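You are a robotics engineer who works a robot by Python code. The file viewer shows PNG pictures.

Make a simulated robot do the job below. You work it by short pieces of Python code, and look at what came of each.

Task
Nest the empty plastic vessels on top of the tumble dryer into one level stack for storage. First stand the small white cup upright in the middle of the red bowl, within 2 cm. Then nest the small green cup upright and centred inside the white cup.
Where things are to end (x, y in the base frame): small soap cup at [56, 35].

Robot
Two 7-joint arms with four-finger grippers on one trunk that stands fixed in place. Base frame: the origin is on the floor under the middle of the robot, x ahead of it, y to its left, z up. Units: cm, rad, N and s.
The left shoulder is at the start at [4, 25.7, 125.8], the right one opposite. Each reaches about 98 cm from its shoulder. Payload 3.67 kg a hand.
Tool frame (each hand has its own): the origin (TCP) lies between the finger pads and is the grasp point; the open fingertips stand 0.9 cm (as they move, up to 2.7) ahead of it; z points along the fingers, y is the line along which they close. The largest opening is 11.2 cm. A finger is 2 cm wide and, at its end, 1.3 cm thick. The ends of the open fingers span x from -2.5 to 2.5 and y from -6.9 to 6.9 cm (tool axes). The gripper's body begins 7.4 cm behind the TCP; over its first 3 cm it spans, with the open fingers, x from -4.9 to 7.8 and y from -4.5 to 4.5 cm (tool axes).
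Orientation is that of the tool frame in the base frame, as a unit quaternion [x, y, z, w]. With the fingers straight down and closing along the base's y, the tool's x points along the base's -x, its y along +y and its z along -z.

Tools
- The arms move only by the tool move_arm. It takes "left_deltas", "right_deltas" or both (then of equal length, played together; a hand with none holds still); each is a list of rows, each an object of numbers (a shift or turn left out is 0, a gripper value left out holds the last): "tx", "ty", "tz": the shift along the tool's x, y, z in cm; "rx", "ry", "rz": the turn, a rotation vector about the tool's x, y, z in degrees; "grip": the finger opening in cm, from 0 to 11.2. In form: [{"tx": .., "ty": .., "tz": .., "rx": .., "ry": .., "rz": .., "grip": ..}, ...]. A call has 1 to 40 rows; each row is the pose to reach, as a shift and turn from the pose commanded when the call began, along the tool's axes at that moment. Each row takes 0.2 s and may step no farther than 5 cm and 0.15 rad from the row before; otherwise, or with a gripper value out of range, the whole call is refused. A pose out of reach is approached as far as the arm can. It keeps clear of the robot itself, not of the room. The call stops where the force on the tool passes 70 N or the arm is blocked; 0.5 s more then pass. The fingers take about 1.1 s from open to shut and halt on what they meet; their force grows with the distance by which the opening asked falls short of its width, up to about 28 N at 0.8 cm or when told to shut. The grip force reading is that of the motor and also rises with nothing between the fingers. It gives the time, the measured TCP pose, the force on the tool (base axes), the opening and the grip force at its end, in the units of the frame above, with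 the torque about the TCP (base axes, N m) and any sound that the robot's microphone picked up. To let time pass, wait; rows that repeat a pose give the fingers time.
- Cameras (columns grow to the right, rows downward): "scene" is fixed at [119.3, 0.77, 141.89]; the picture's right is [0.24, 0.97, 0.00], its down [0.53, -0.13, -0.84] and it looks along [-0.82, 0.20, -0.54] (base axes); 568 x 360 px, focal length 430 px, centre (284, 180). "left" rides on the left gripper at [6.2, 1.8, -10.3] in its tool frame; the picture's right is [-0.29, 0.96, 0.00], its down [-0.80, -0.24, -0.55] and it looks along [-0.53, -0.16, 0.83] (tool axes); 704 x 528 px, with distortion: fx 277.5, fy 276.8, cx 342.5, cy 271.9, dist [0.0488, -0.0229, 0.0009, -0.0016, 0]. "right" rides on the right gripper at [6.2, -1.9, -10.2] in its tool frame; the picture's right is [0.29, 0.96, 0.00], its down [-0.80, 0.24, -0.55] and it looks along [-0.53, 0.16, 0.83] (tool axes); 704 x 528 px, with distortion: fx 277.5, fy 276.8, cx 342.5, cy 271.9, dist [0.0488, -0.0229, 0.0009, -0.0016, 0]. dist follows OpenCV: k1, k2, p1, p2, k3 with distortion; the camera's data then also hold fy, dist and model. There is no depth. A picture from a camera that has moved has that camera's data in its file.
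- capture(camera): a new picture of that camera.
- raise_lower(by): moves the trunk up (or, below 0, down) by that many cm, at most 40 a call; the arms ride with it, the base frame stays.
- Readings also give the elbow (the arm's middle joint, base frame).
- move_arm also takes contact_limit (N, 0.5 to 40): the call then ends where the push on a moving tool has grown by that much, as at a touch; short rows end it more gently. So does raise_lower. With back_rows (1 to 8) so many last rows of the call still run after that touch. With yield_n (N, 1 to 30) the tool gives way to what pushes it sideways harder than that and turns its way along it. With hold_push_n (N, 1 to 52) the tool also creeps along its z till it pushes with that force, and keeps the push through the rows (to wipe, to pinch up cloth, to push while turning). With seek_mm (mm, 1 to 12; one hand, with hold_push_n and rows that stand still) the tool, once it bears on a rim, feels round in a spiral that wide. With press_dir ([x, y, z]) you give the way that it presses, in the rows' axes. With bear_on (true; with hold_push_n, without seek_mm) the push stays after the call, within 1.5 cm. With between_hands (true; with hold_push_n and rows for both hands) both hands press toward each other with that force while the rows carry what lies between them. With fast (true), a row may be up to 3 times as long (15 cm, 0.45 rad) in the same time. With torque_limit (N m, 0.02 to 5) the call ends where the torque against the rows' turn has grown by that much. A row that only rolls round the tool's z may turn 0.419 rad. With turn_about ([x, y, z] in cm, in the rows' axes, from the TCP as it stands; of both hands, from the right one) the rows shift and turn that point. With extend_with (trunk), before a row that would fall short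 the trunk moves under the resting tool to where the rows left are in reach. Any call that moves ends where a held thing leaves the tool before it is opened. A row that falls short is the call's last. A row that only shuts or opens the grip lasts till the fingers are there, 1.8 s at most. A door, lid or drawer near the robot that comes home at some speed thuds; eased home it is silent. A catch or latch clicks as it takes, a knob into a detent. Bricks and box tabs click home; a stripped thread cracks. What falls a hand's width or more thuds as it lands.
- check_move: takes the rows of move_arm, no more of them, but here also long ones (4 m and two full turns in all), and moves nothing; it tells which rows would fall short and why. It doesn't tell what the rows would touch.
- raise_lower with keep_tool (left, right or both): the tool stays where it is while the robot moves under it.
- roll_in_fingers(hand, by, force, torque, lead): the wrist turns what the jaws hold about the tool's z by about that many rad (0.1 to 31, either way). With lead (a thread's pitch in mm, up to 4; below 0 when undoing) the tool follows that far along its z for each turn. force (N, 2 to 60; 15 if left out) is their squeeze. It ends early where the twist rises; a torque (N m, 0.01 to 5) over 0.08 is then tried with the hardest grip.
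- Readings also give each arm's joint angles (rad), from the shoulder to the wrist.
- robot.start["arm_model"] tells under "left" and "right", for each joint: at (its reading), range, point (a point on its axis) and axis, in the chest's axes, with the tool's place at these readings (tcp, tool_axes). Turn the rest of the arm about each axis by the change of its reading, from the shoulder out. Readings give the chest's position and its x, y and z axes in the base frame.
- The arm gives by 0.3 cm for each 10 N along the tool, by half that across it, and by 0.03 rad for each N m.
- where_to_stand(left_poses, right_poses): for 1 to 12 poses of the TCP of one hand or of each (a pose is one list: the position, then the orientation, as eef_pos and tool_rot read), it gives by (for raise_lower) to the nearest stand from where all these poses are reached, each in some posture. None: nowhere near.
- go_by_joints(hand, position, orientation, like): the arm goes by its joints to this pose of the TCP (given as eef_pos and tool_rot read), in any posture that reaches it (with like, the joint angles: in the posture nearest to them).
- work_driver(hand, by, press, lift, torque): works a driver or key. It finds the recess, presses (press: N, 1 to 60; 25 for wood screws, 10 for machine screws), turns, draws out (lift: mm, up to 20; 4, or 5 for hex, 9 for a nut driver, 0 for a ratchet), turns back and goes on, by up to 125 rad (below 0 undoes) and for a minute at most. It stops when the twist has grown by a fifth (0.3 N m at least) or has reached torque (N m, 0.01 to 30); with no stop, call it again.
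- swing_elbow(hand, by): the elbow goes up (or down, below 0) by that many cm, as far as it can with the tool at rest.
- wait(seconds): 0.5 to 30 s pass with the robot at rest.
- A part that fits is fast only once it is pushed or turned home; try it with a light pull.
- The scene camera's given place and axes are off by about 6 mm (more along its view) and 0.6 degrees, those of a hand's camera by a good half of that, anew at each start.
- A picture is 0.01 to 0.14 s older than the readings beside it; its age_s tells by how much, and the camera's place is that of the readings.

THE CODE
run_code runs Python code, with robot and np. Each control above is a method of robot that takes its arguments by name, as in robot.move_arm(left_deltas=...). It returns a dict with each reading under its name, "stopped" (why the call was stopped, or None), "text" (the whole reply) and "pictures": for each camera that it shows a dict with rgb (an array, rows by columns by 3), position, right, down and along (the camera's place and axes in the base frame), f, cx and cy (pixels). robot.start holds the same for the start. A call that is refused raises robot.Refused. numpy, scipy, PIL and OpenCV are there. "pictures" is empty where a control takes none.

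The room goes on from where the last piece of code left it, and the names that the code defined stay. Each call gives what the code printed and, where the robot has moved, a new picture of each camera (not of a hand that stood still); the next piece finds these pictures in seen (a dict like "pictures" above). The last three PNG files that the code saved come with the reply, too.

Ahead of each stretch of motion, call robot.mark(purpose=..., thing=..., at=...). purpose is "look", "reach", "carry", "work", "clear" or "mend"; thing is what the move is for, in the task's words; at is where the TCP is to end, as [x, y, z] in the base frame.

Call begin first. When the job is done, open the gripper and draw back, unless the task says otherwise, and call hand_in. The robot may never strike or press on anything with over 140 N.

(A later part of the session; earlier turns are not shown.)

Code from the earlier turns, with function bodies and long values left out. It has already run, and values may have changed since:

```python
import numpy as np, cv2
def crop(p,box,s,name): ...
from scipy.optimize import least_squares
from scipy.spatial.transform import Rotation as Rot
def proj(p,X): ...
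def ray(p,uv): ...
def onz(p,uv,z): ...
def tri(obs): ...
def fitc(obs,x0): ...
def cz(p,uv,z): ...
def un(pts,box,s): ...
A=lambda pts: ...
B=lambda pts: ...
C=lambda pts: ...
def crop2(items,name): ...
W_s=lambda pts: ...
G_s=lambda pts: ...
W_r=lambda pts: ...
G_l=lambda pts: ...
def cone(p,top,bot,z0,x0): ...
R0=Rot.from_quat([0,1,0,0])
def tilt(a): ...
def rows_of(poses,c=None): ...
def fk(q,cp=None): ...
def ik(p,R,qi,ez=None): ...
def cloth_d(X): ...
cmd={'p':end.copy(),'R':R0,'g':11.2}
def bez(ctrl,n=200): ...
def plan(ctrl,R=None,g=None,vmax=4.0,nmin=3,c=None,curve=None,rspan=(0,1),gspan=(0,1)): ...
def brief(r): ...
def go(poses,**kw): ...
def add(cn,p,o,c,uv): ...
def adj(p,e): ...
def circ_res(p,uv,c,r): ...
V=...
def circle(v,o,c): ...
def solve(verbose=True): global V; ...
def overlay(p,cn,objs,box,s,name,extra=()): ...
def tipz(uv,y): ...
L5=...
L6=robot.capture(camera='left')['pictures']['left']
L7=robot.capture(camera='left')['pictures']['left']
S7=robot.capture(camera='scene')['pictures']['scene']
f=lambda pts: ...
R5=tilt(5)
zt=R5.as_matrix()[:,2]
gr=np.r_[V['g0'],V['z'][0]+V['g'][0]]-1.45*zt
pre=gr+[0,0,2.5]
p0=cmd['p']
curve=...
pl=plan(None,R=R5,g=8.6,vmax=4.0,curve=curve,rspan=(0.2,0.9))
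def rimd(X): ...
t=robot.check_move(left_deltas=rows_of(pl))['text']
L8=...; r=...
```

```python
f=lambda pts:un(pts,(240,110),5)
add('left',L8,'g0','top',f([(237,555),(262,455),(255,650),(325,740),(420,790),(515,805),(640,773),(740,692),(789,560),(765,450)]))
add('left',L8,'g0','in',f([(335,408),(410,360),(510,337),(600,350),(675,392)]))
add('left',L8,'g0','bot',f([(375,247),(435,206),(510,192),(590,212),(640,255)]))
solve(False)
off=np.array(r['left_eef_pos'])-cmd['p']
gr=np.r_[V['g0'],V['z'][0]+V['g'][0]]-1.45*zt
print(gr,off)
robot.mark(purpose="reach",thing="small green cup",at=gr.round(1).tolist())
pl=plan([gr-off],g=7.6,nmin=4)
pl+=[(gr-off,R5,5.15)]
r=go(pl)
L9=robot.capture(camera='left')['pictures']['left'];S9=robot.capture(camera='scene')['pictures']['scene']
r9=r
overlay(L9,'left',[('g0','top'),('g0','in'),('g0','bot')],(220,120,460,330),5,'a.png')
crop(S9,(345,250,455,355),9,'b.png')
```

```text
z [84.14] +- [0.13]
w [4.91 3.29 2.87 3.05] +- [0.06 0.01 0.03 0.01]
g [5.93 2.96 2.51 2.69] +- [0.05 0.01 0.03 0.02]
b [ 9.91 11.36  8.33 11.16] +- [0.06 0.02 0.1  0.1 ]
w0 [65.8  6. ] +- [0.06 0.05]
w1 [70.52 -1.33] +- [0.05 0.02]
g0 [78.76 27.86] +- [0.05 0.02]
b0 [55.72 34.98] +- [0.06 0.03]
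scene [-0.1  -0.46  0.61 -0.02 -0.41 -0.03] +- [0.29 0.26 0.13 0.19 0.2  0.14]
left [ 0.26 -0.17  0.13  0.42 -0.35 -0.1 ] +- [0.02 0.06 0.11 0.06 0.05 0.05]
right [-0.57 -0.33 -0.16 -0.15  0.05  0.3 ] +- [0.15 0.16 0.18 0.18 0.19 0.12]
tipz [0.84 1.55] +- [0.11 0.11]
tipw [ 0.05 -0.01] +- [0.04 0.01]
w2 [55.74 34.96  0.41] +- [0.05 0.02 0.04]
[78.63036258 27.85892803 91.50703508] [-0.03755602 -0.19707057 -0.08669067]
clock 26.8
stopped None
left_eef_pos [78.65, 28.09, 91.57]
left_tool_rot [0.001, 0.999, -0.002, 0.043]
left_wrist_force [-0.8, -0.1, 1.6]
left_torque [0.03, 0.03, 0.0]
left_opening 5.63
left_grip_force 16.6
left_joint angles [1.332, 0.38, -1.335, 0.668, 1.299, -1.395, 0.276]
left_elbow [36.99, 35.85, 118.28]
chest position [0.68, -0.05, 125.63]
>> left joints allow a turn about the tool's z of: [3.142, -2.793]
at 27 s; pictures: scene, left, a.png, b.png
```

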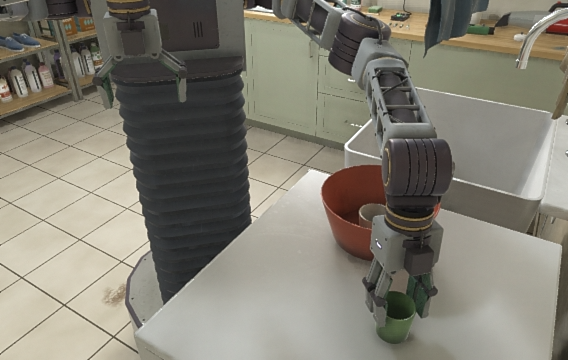

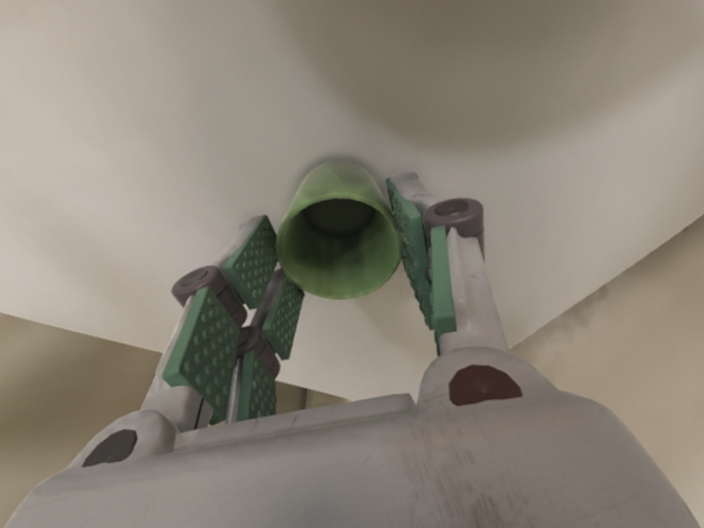

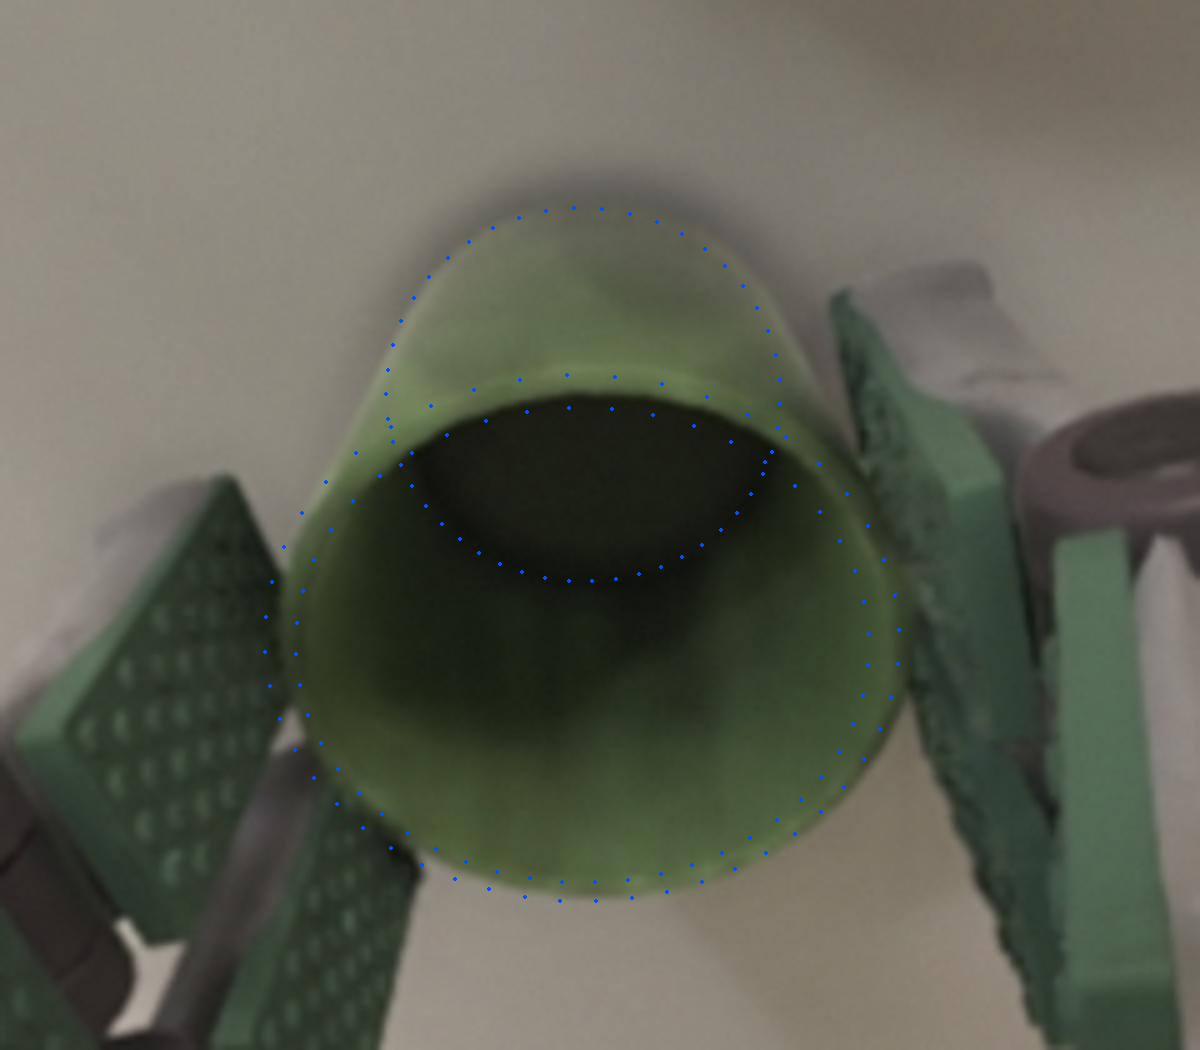

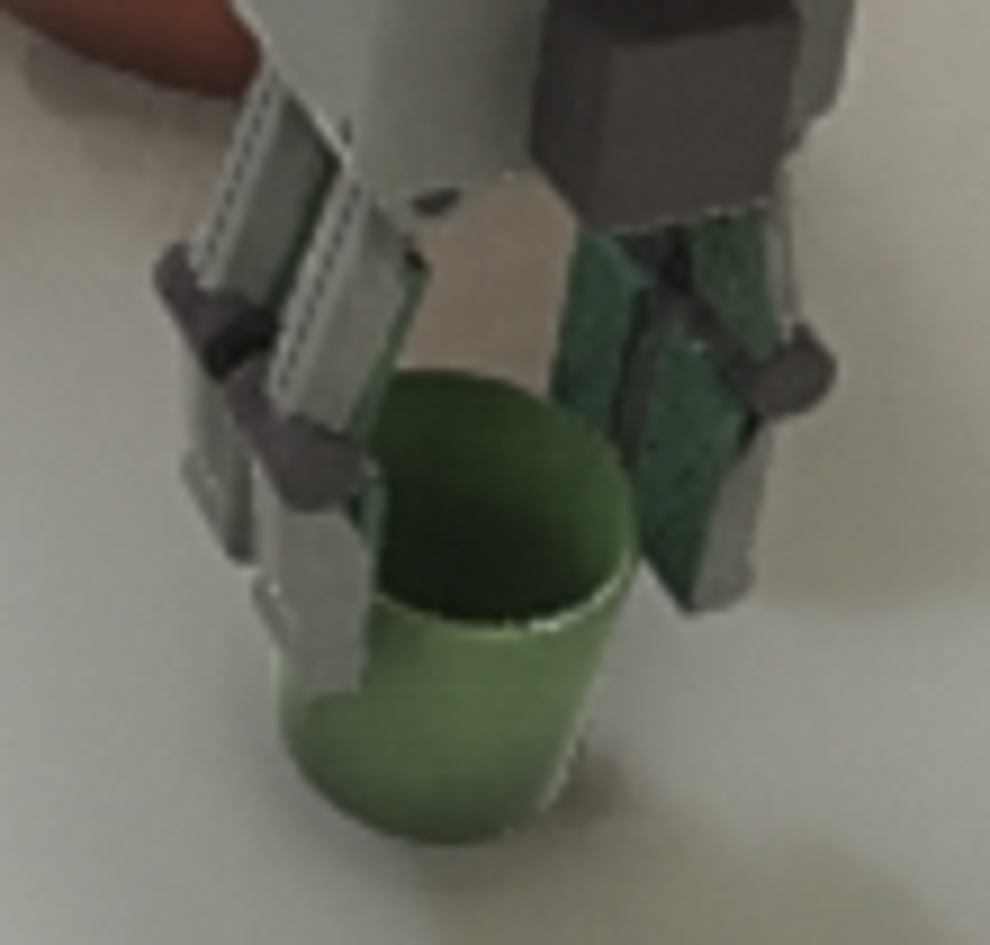

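```python
p0=cmd['p'];ab=np.array([55.63,34.93,98.5]);mid=np.array([65.5,27.0,103.6])
curve=np.r_[bez([p0,p0+[-0.5,-0.4,5.5],[72,23,103.6],mid]),bez([mid,[58,31.6,103.6],ab+[0,0,5],ab])[1:]]
pl=plan(None,vmax=3.6,curve=curve)
th=np.linspace(0,2*np.pi,16,endpoint=False)
for p,R,g in pl:
    pts=np.array([p+[0.1+2.7*np.cos(t),2.7*np.sin(t),z] for t in th for z in(-7.45,-6,-4,-2)])
    print(p.round(1),round(rimd(pts).min(),1),cloth_d(p-22.2*R.as_matrix()[:,2]).round(0))
print(robot.check_move(left_deltas=rows_of(pl))['text'])
```

```text
[78.6 28.  92. ] 10.8 [21. 17. 14. 13. 14.]
[78.4 27.8 93.3] 10.2 [20. 16. 13. 12. 13.]
[77.7 27.4 95.1] 9.3 [18. 14. 11. 10. 12.]
[76.5 26.7 97.2] 8.4 [17. 13.  9.  8. 10.]
[74.6 26.  99.4] 7.0 [16. 12.  8.  6.  8.]
[ 72.1  25.4 101.4] 5.0 [17. 12.  8.  6.  7.]
[ 69.1  25.6 103. ] 2.8 [19. 13. 10.  8.  7.]
[ 65.8  26.8 103.6] 2.1 [21. 14. 11.  9.  8.]
[ 62.9  28.7 103.6] 2.1 [24. 15. 12. 10.  8.]
[ 60.2  30.6 103.5] 3.0 [27. 16. 12. 11.  9.]
[ 58.   32.5 103. ] 5.4 [29. 17. 13. 11.  9.]
[ 56.4  34.  101.9] 7.4 [31. 19. 13. 11. 10.]
[ 55.8  34.8 100.2] 8.4 [32. 20. 14. 12. 10.]
[55.6 34.9 99. ] 8.6 [33. 21. 14. 12. 10.]
[55.6 34.9 98.5] 8.6 [33. 21. 15. 13. 10.]
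every row is in reach
at 27 s; pictures: scene
```

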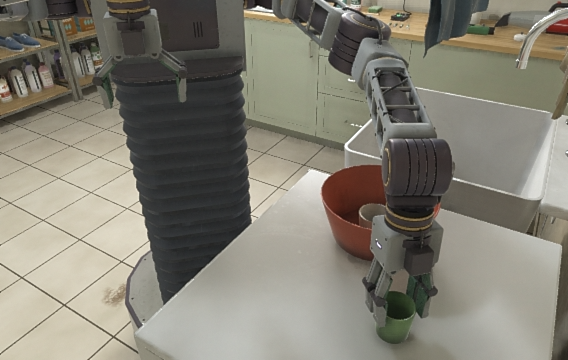

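```python
robot.mark(purpose="carry",thing="small green cup",at=[55.7,34.95,92.3])
r=go(pl)
r10=r
L10=robot.capture(camera='left')['pictures']['left'];S10=robot.capture(camera='scene')['pictures']['scene']
V2=dict(V)
p=np.array(r['left_eef_pos'])
ex=[(p+[0.1,0,-1.5],2.96),(p+[0.1,0,-7.43],2.51)]
overlay(L10,'left',[('w2','top'),('w2','bot')],(220,90,460,330),5,'a.png',ex)
overlay(S10,'scene',[('w2','top')],(335,145,430,245),10,'b.png',ex)
```

```text
clock 30.8
stopped None
left_eef_pos [55.55, 34.84, 98.56]
left_tool_rot [0.0, 0.999, 0.0, 0.042]
left_wrist_force [-0.1, 0.0, 0.2]
left_torque [0.0, -0.02, -0.01]
left_opening 5.63
left_grip_force 16.1
left_joint angles [1.264, 1.18, -1.325, 1.861, 1.395, -1.497, 0.668]
left_elbow [19.57, 56.95, 121.35]
chest position [0.48, 0.11, 125.63]
>> left joints allow a turn about the tool's z of: [3.665, -2.269]
at 31 s; pictures: scene, left, a.png, b.png
```

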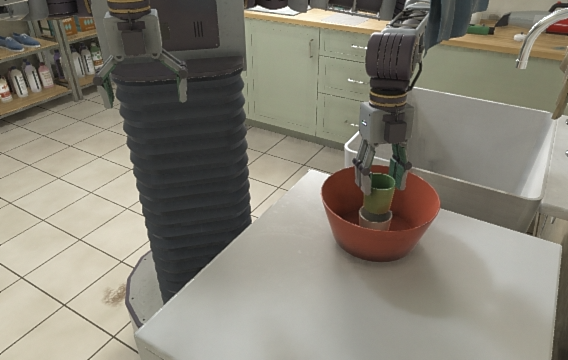

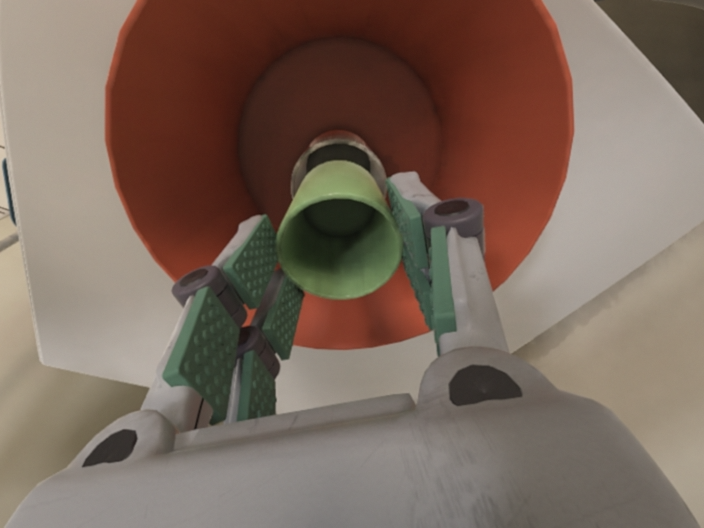

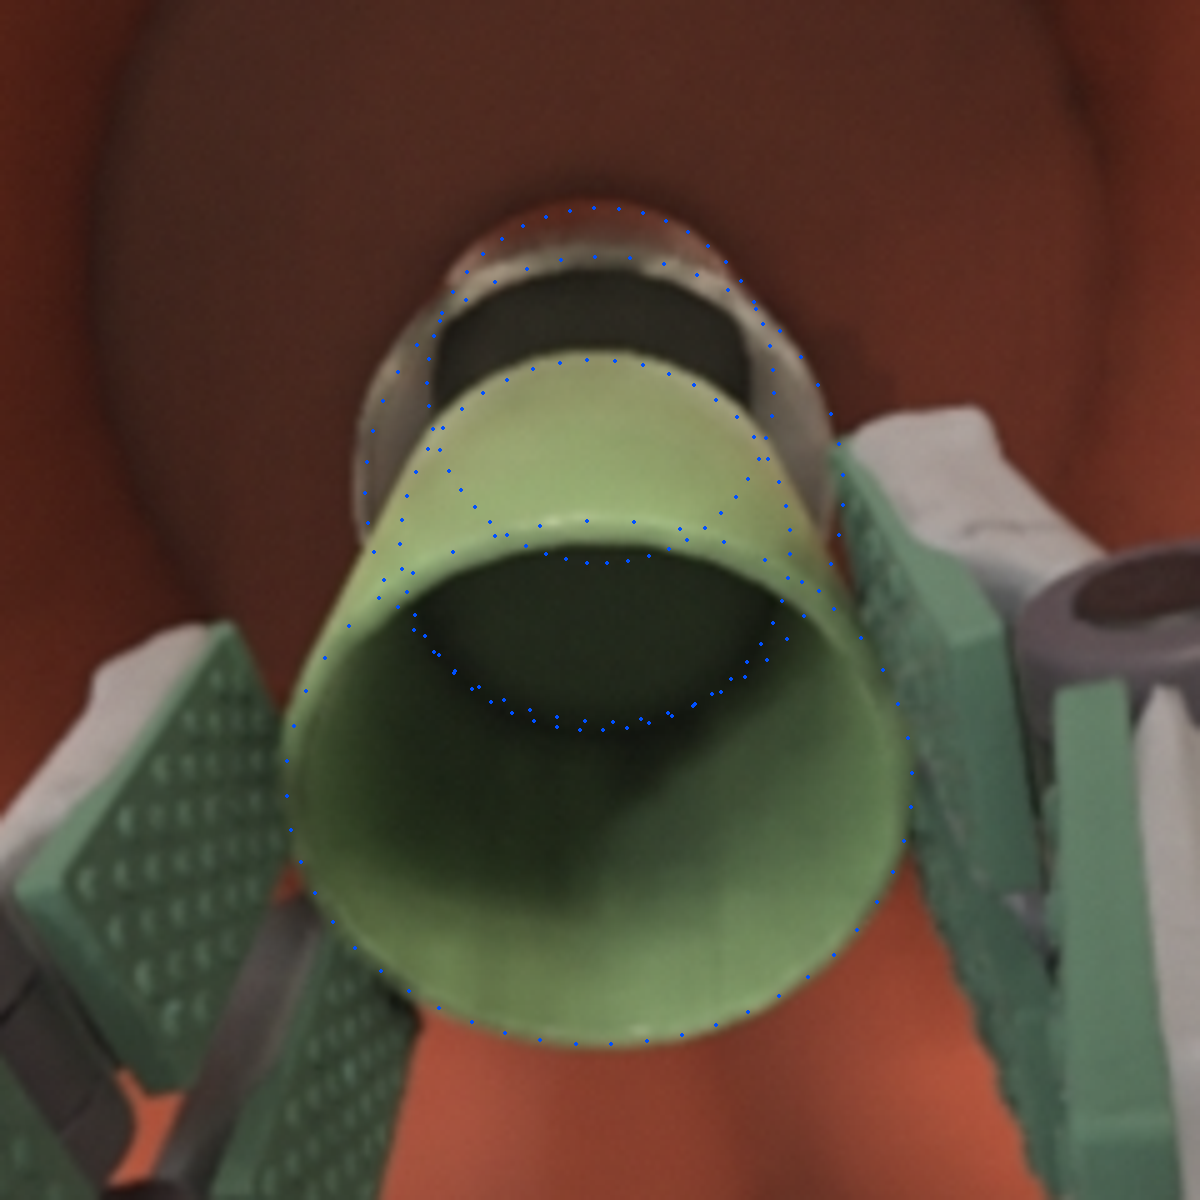

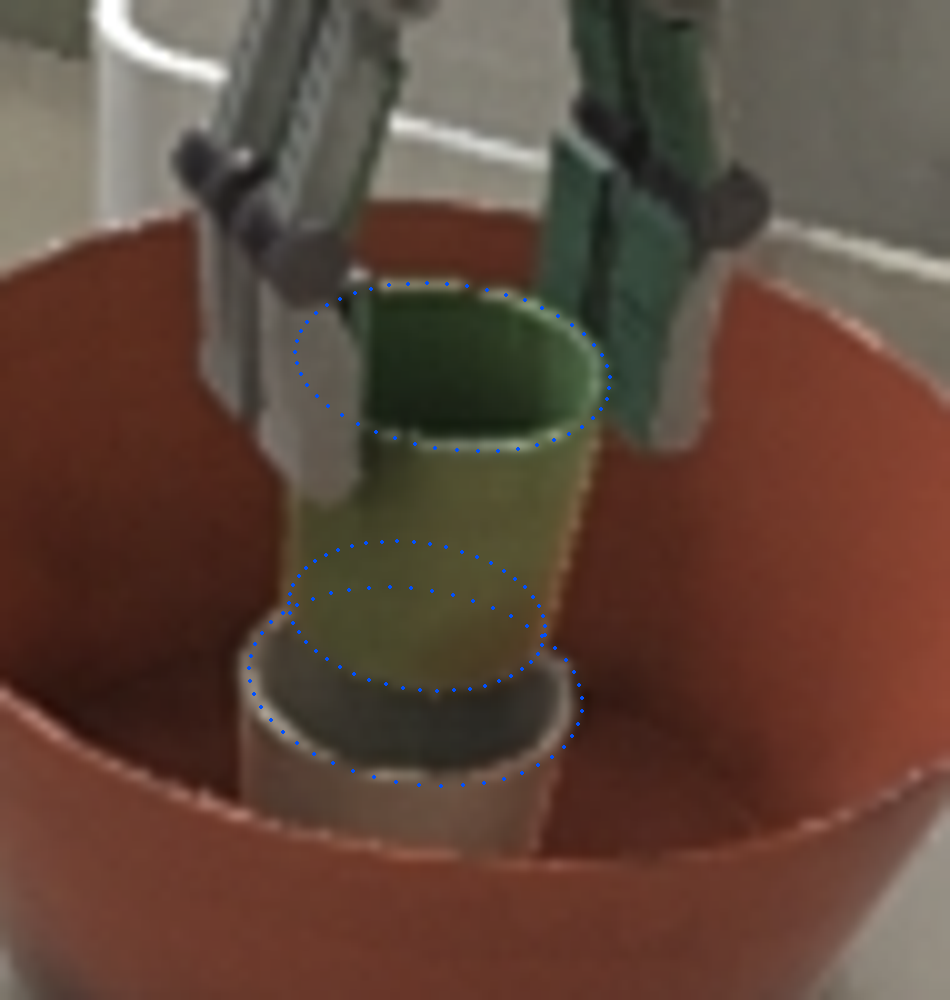

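```python
robot.mark(purpose="carry",thing="small green cup",at=[55.65,34.93,92.3])
zs=list(np.arange(98.05,92.9,-0.5))+[92.8,92.62,92.48,92.36,92.24,92.12,92.0,91.9]
r=go([(np.array([55.66,34.93,z]),R5,None) for z in zs],contact_limit=3)
L11=robot.capture(camera='left')['pictures']['left'];S11=robot.capture(camera='scene')['pictures']['scene']
p=np.array(r['left_eef_pos'])
ex=[(p+[0.1,0,-1.5],2.96)]
overlay(L11,'left',[('w2','top'),('w2','bot')],(220,90,460,330),5,'a.png',ex)
crop(S11,(335,160,430,245),10,'b.png')
```

```text
clock 33.7
stopped stopped in row 12 (left hand): the force on the tool changed by as much as was asked; the commanded pose now lies on the row's line, as far along as the tool got
left_eef_pos [55.7, 34.91, 93.66]
left_tool_rot [0.0, 0.999, 0.0, 0.041]
left_wrist_force [-0.3, 0.1, -1.0]
left_torque [0.01, 0.02, 0.0]
left_opening 5.63
left_grip_force 17.1
left_joint angles [1.192, 1.161, -1.349, 1.829, 1.34, -1.417, 0.665]
left_elbow [19.99, 56.56, 120.06]
chest position [0.51, 0.12, 125.62]
>> left joints allow a turn about the tool's z of: [3.665, -2.269]
>> stopped in row 12 (left hand): the force on the tool changed by as much as was asked; the commanded pose now lies on the row's line, as far along as the tool got
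at 34 s; pictures: scene, left, a.png, b.png
```

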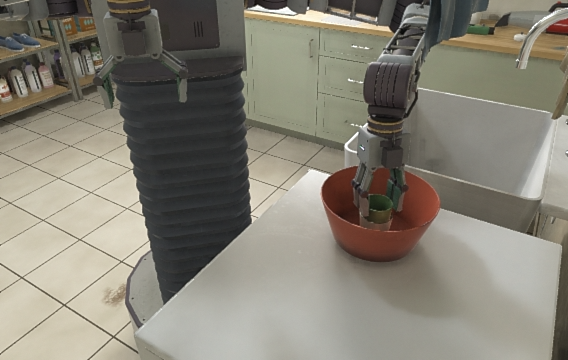

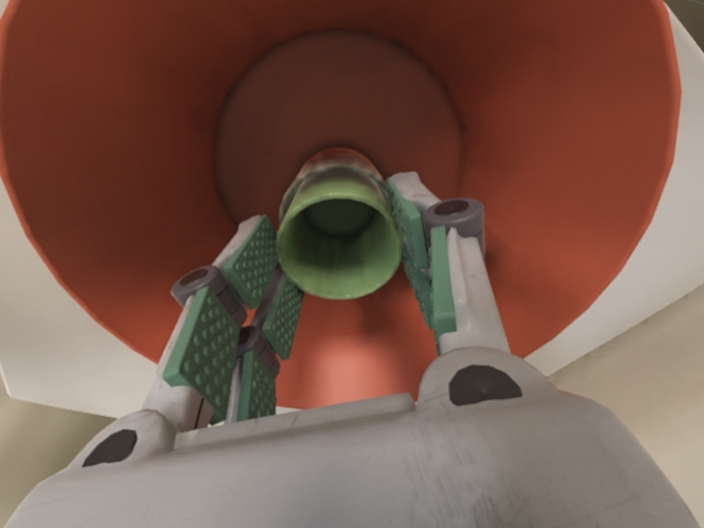

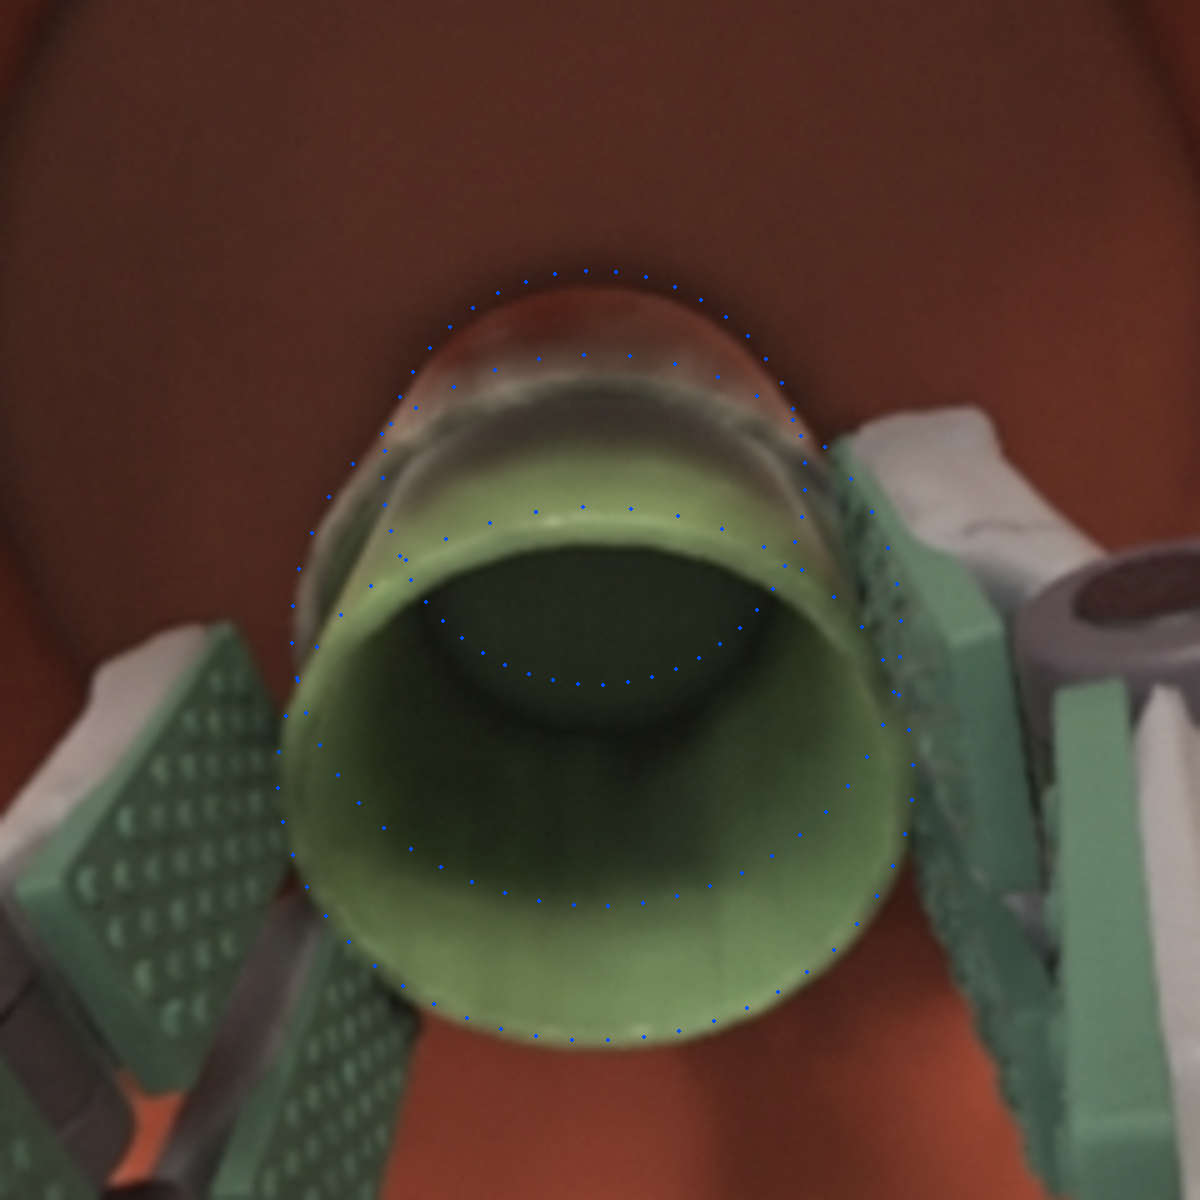

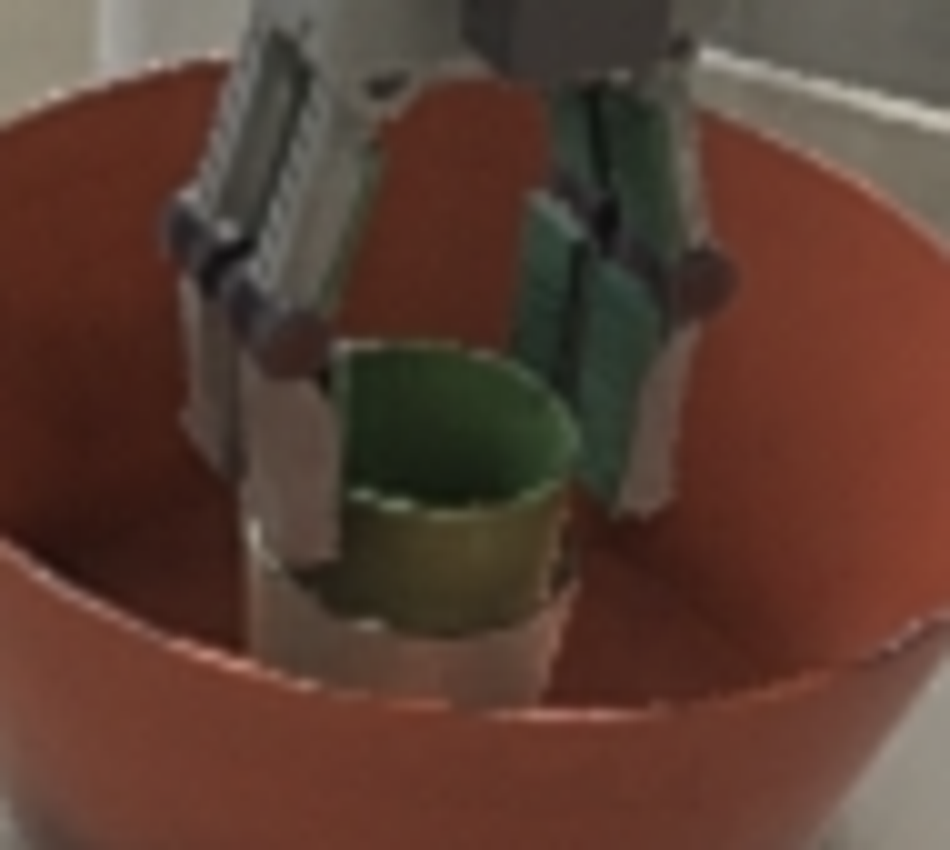

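```python
cmd['p']=np.array([55.66,34.93,93.66]);cmd['R']=R5
robot.mark(purpose="carry",thing="small green cup",at=[55.7,34.93,92.3])
zs=np.arange(93.5,91.95,-0.15)
r=go([(np.array([55.68,34.93,z]),R5,None) for z in zs],contact_limit=4)
L12=robot.capture(camera='left')['pictures']['left'];S12=robot.capture(camera='scene')['pictures']['scene']
p=np.array(r['left_eef_pos'])
ex=[(p+[0.1,0,-1.5],2.96)]
overlay(L12,'left',[('w2','top'),('w2','bot')],(220,90,460,330),5,'a.png',ex)
crop(S12,(335,160,430,245),10,'b.png')
```

```text
clock 34.8
stopped stopped in row 3 (left hand): the force on the tool changed by as much as was asked; the commanded pose now lies on the row's line, as far along as the tool got
left_eef_pos [55.72, 34.87, 93.64]
left_tool_rot [0.0, 0.999, 0.0, 0.042]
left_wrist_force [0.1, -1.0, 0.3]
left_torque [-0.03, 0.01, 0.02]
left_opening 5.63
left_grip_force 16.6
left_joint angles [1.19, 1.161, -1.347, 1.827, 1.34, -1.415, 0.665]
left_elbow [19.99, 56.56, 120.06]
chest position [0.48, 0.11, 125.62]
>> left joints allow a turn about the tool's z of: [3.665, -2.269]
>> stopped in row 3 (left hand): the force on the tool changed by as much as was asked; the commanded pose now lies on the row's line, as far along as the tool got
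at 35 s; pictures: scene, a.png, b.png
```

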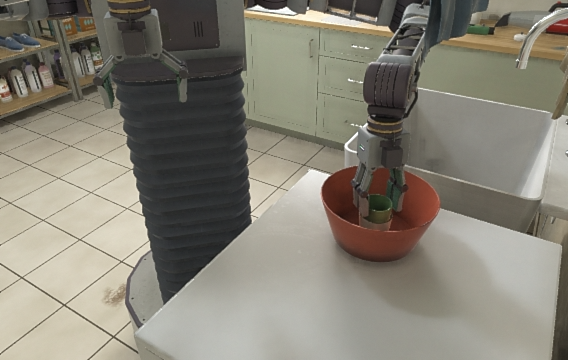

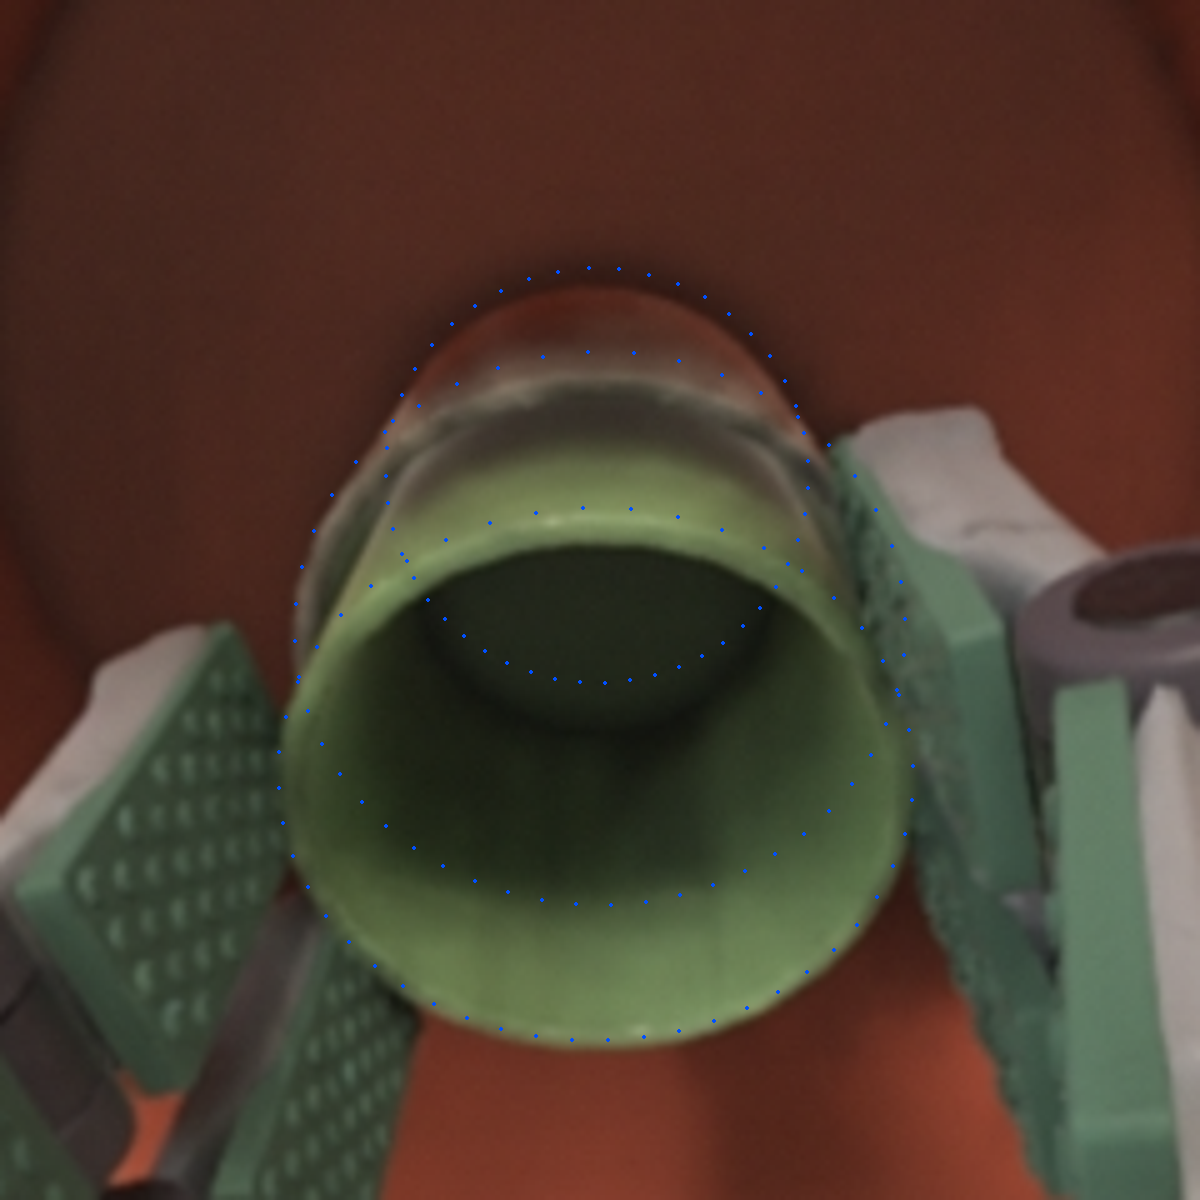

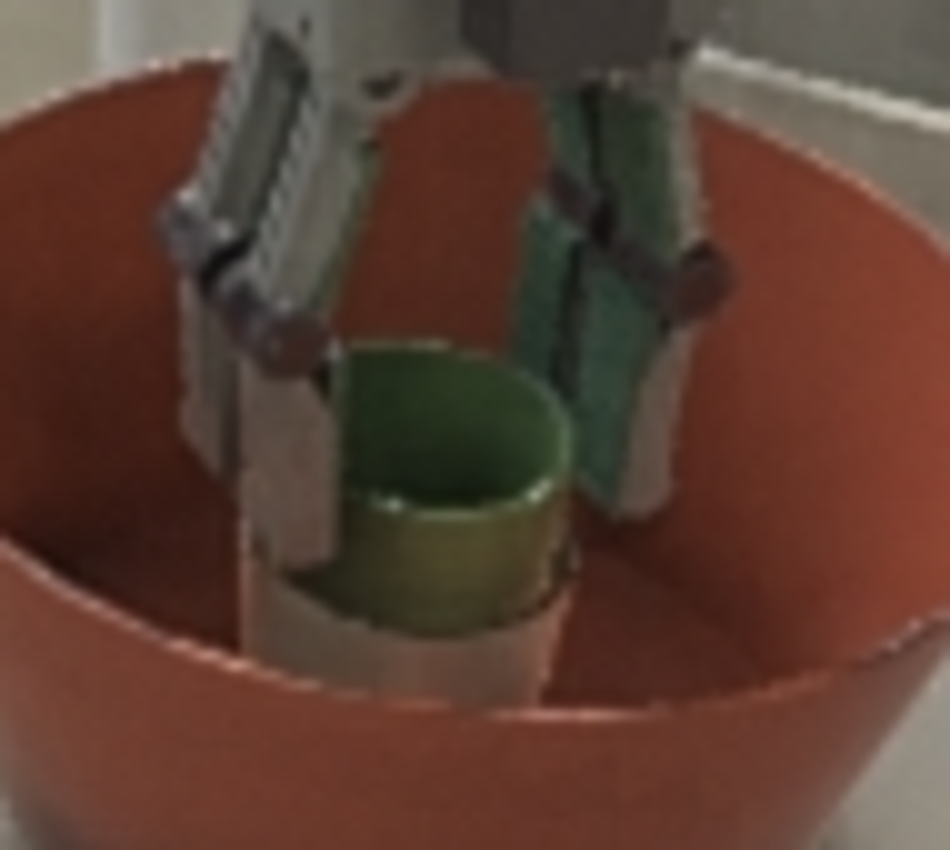

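```python
def avg(cam,n=6):
    ps_=[robot.capture(camera=cam)['pictures'][cam] for _ in range(n)]
    q=dict(ps_[-1]);q['rgb']=np.mean([x['rgb'].astype(float) for x in ps_],0).round().astype(np.uint8);return q
def gam(p,g=0.65):
    q=dict(p);q['rgb']=(255*(p['rgb']/255.)**g).astype(np.uint8);return q
L13=avg('left');S13=avg('scene');R13=avg('right')
crop(gam(L13),(265,135,415,310),7,'a.png')
crop(gam(S13),(348,185,404,240),18,'b.png')
crop(gam(L10),(265,120,415,310),7,'c.png')
```

```text
at 35 s; pictures: a.png, b.png, c.png
```

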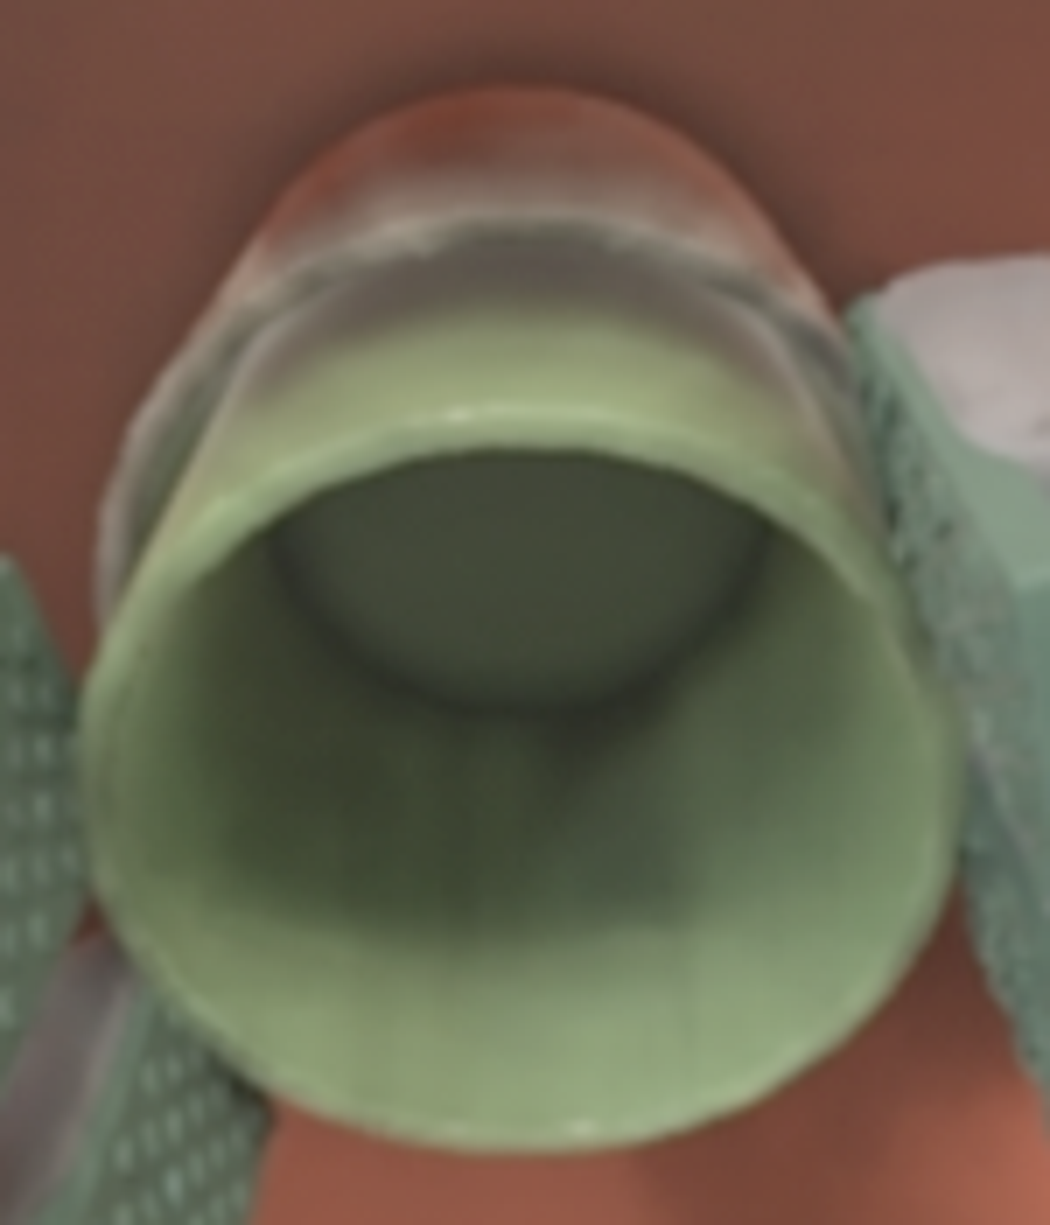

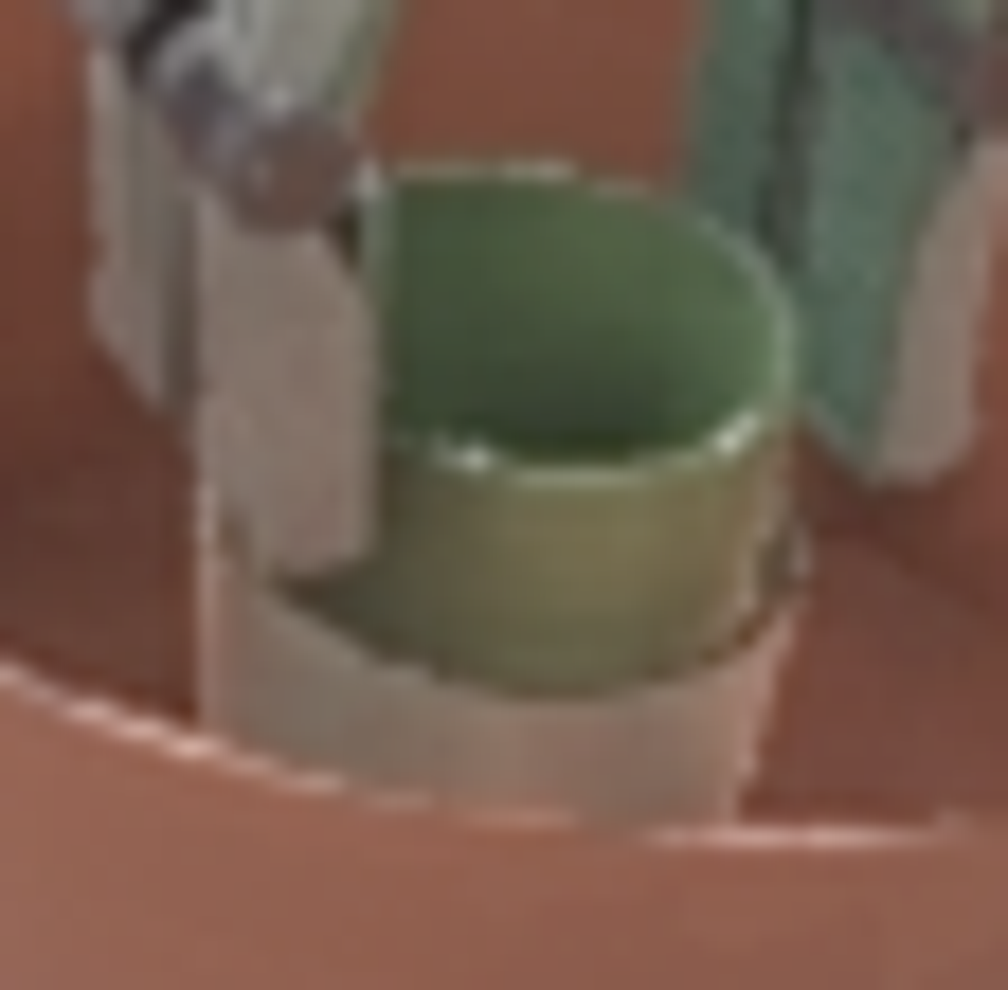

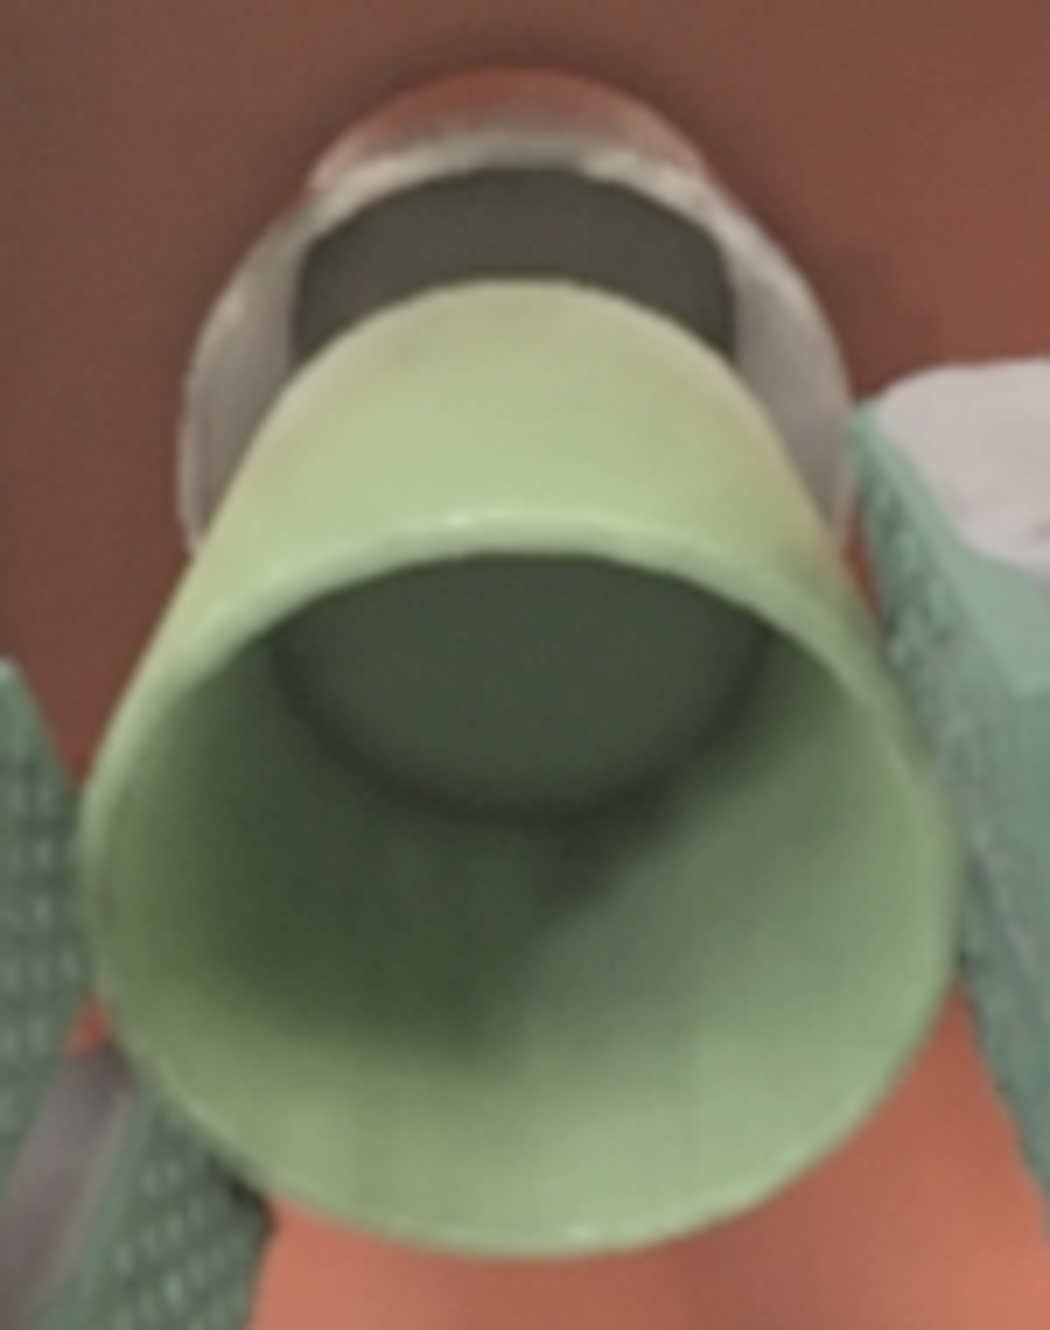

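```python
def fit_tilt(obs,dims,x0,zfix=None):
    h,rt,rb,ri=dims
    def f(x):
        Rm=Rot.from_rotvec([np.radians(x[3]),np.radians(x[4]),0]);out=[]
        for cn,p,c,uv in obs:
            q=adj(p,V[cn]);q['position']=Rm.inv().apply(q['position']-x[:3])
            for k in('right','down','along'):q[k]=Rm.inv().apply(q[k])
            out.append(circ_res(q,uv,np.array([0,0,0 if c=='bot' else h]),{'top':rt,'bot':rb,'in':ri}[c]))
        if zfix:out.append([(x[2]-zfix)*20])
        return np.concatenate(out)
    s=least_squares(f,x0);x=s.x
    top=x[:3]+Rot.from_rotvec([np.radians(x[3]),np.radians(x[4]),0]).apply([0,0,h])
    print('bottom',x[:3].round(2),'top',top.round(2),'tilt',x[3:].round(1),'rms',np.sqrt(np.mean(s.fun**2)).round(2));return x
fa=lambda pts:un(pts,(265,135),7);fb=lambda pts:un(pts,(348,185),18);fc=lambda pts:un(pts,(265,120),7)
gobs=[('left',L13,'top',fa([(77,760),(100,900),(190,1040),(350,1128),(520,1155),(690,1125),(840,1035),(930,905),(965,760)])),
('left',L13,'in',fa([(270,522),(380,468),(520,447),(660,466),(775,517)])),
('left',L13,'bot',fc([(305,368),(400,302),(520,278),(630,297),(725,358)]))]
print('green');fit_tilt(gobs,V['g'],[55.8,34.9,86.2,0,0])
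fit_tilt(gobs+[('scene',S13,'in',fb([(400,182),(500,178),(620,197),(720,245),(775,335),(720,420),(590,465),(470,445)]))],V['g'],[55.8,34.9,86.2,0,0])
wobs=[('left',L13,'bot',fa([(310,170),(400,110),(515,85),(630,107),(720,167)])),('left',L13,'top',fa([(92,580),(105,480),(140,405)])),('left',L13,'in',fa([(330,293),(420,252),(520,240),(620,250),(700,280)]))]
print('white');fit_tilt(wobs,V['w'],[55.8,34.9,84.55,0,0],84.55)
fit_tilt(wobs+[('scene',S13,'in',fb([(290,605),(400,668),(550,698),(680,675),(760,625)]))],V['w'],[55.8,34.9,84.55,0,0])
print('white before');fit_tilt([('left',L10,'bot',fc([(340,148),(420,88),(515,65),(610,84),(680,135)])),('left',L10,'top',fc([(178,470),(195,345),(260,240),(780,250),(845,370)])),('left',L10,'in',fc([(310,245),(410,184),(520,165),(630,184),(715,238)]))],V['w'],[55.8,34.9,84.55,0,0],84.55)
# bowl rim by colour edge
def bowl_edge(p,cn):
    q=adj(p,V[cn]);im=cv2.GaussianBlur(p['rgb'].astype(np.float32),(0,0),0.7);red=(im[...,0]-im[...,1])/(im.sum(-1)+10)
    from scipy.ndimage import map_coordinates as mc
    out=[];rs=np.linspace(10.3,12.4,85)
    for t in np.linspace(0,2*np.pi,120,endpoint=False):
        uv=proj(q,np.c_[V['b0'][0]+rs*np.cos(t),V['b0'][1]+rs*np.sin(t),np.full(len(rs),94.05)])
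        if uv.min()<2 or uv[:,0].max()>im.shape[1]-2 or uv[:,1].max()>im.shape[0]-2:continue
        v=mc(red,[uv[:,1]-.5,uv[:,0]-.5],order=1)
        if v[:15].min()>0.2 and v[-15:].max()<0.06:
            i=np.where(v>0.15)[0].max();out.append(onz(q,uv[i],94.05)[0,:2])
    X=np.array(out);s=least_squares(lambda x:np.linalg.norm(X-x[:2],axis=1)-x[2],[56,35,11.3],loss='cauchy',f_scale=0.05);return s.x.round(2),len(X)
for n,p in(('L5',L5),('L10',L10),('L13',L13)):print(n,bowl_edge(p,'left'))
```

```text
green
bottom [55.78 34.89 86.34] top [55.8  34.88 92.26] tilt [0.1 0.2] rms 0.6
bottom [55.79 34.89 86.32] top [55.81 34.87 92.25] tilt [0.2 0.2] rms 0.55
white
bottom [55.93 34.86 84.56] top [55.88 34.85 89.46] tilt [ 0.1 -0.5] rms 0.41
bottom [55.94 34.86 84.5 ] top [55.9  34.84 89.41] tilt [ 0.2 -0.5] rms 0.39
white before
bottom [55.58 34.91 84.56] top [55.56 34.87 89.47] tilt [ 0.5 -0.1] rms 0.48
L5 (array([55.8 , 35.02, 11.42]), 63)
L10 (array([55.63, 35.03, 11.47]), 63)
L13 (array([55.73, 35.06, 11.35]), 35)
at 35 s; pictures: none, as the robot has not moved
```

```python
cmd['p']=np.array([55.68,34.93,93.64]);cmd['R']=R5
robot.mark(purpose="clear",thing="small green cup",at=[55.7,34.9,93.6])
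r=go([(cmd['p'],R5,8.4)])
L14=avg('left',4);S14=avg('scene',4)
crop(gam(L14),(265,135,415,310),7,'a.png')
crop(gam(S14),(348,185,404,240),18,'b.png')
```

```text
clock 35.6
stopped None
left_eef_pos [55.7, 34.9, 93.65]
left_tool_rot [0.0, 0.999, -0.001, 0.041]
left_wrist_force [0.4, -0.2, -1.2]
left_torque [-0.01, 0.02, -0.01]
left_opening 8.38
left_grip_force 0.0
left_joint angles [1.19, 1.161, -1.347, 1.827, 1.342, -1.415, 0.663]
left_elbow [19.99, 56.56, 120.06]
chest position [0.47, 0.11, 125.63]
>> left joints allow a turn about the tool's z of: [3.665, -2.269]
at 36 s; pictures: scene, left, a.png, b.png
```

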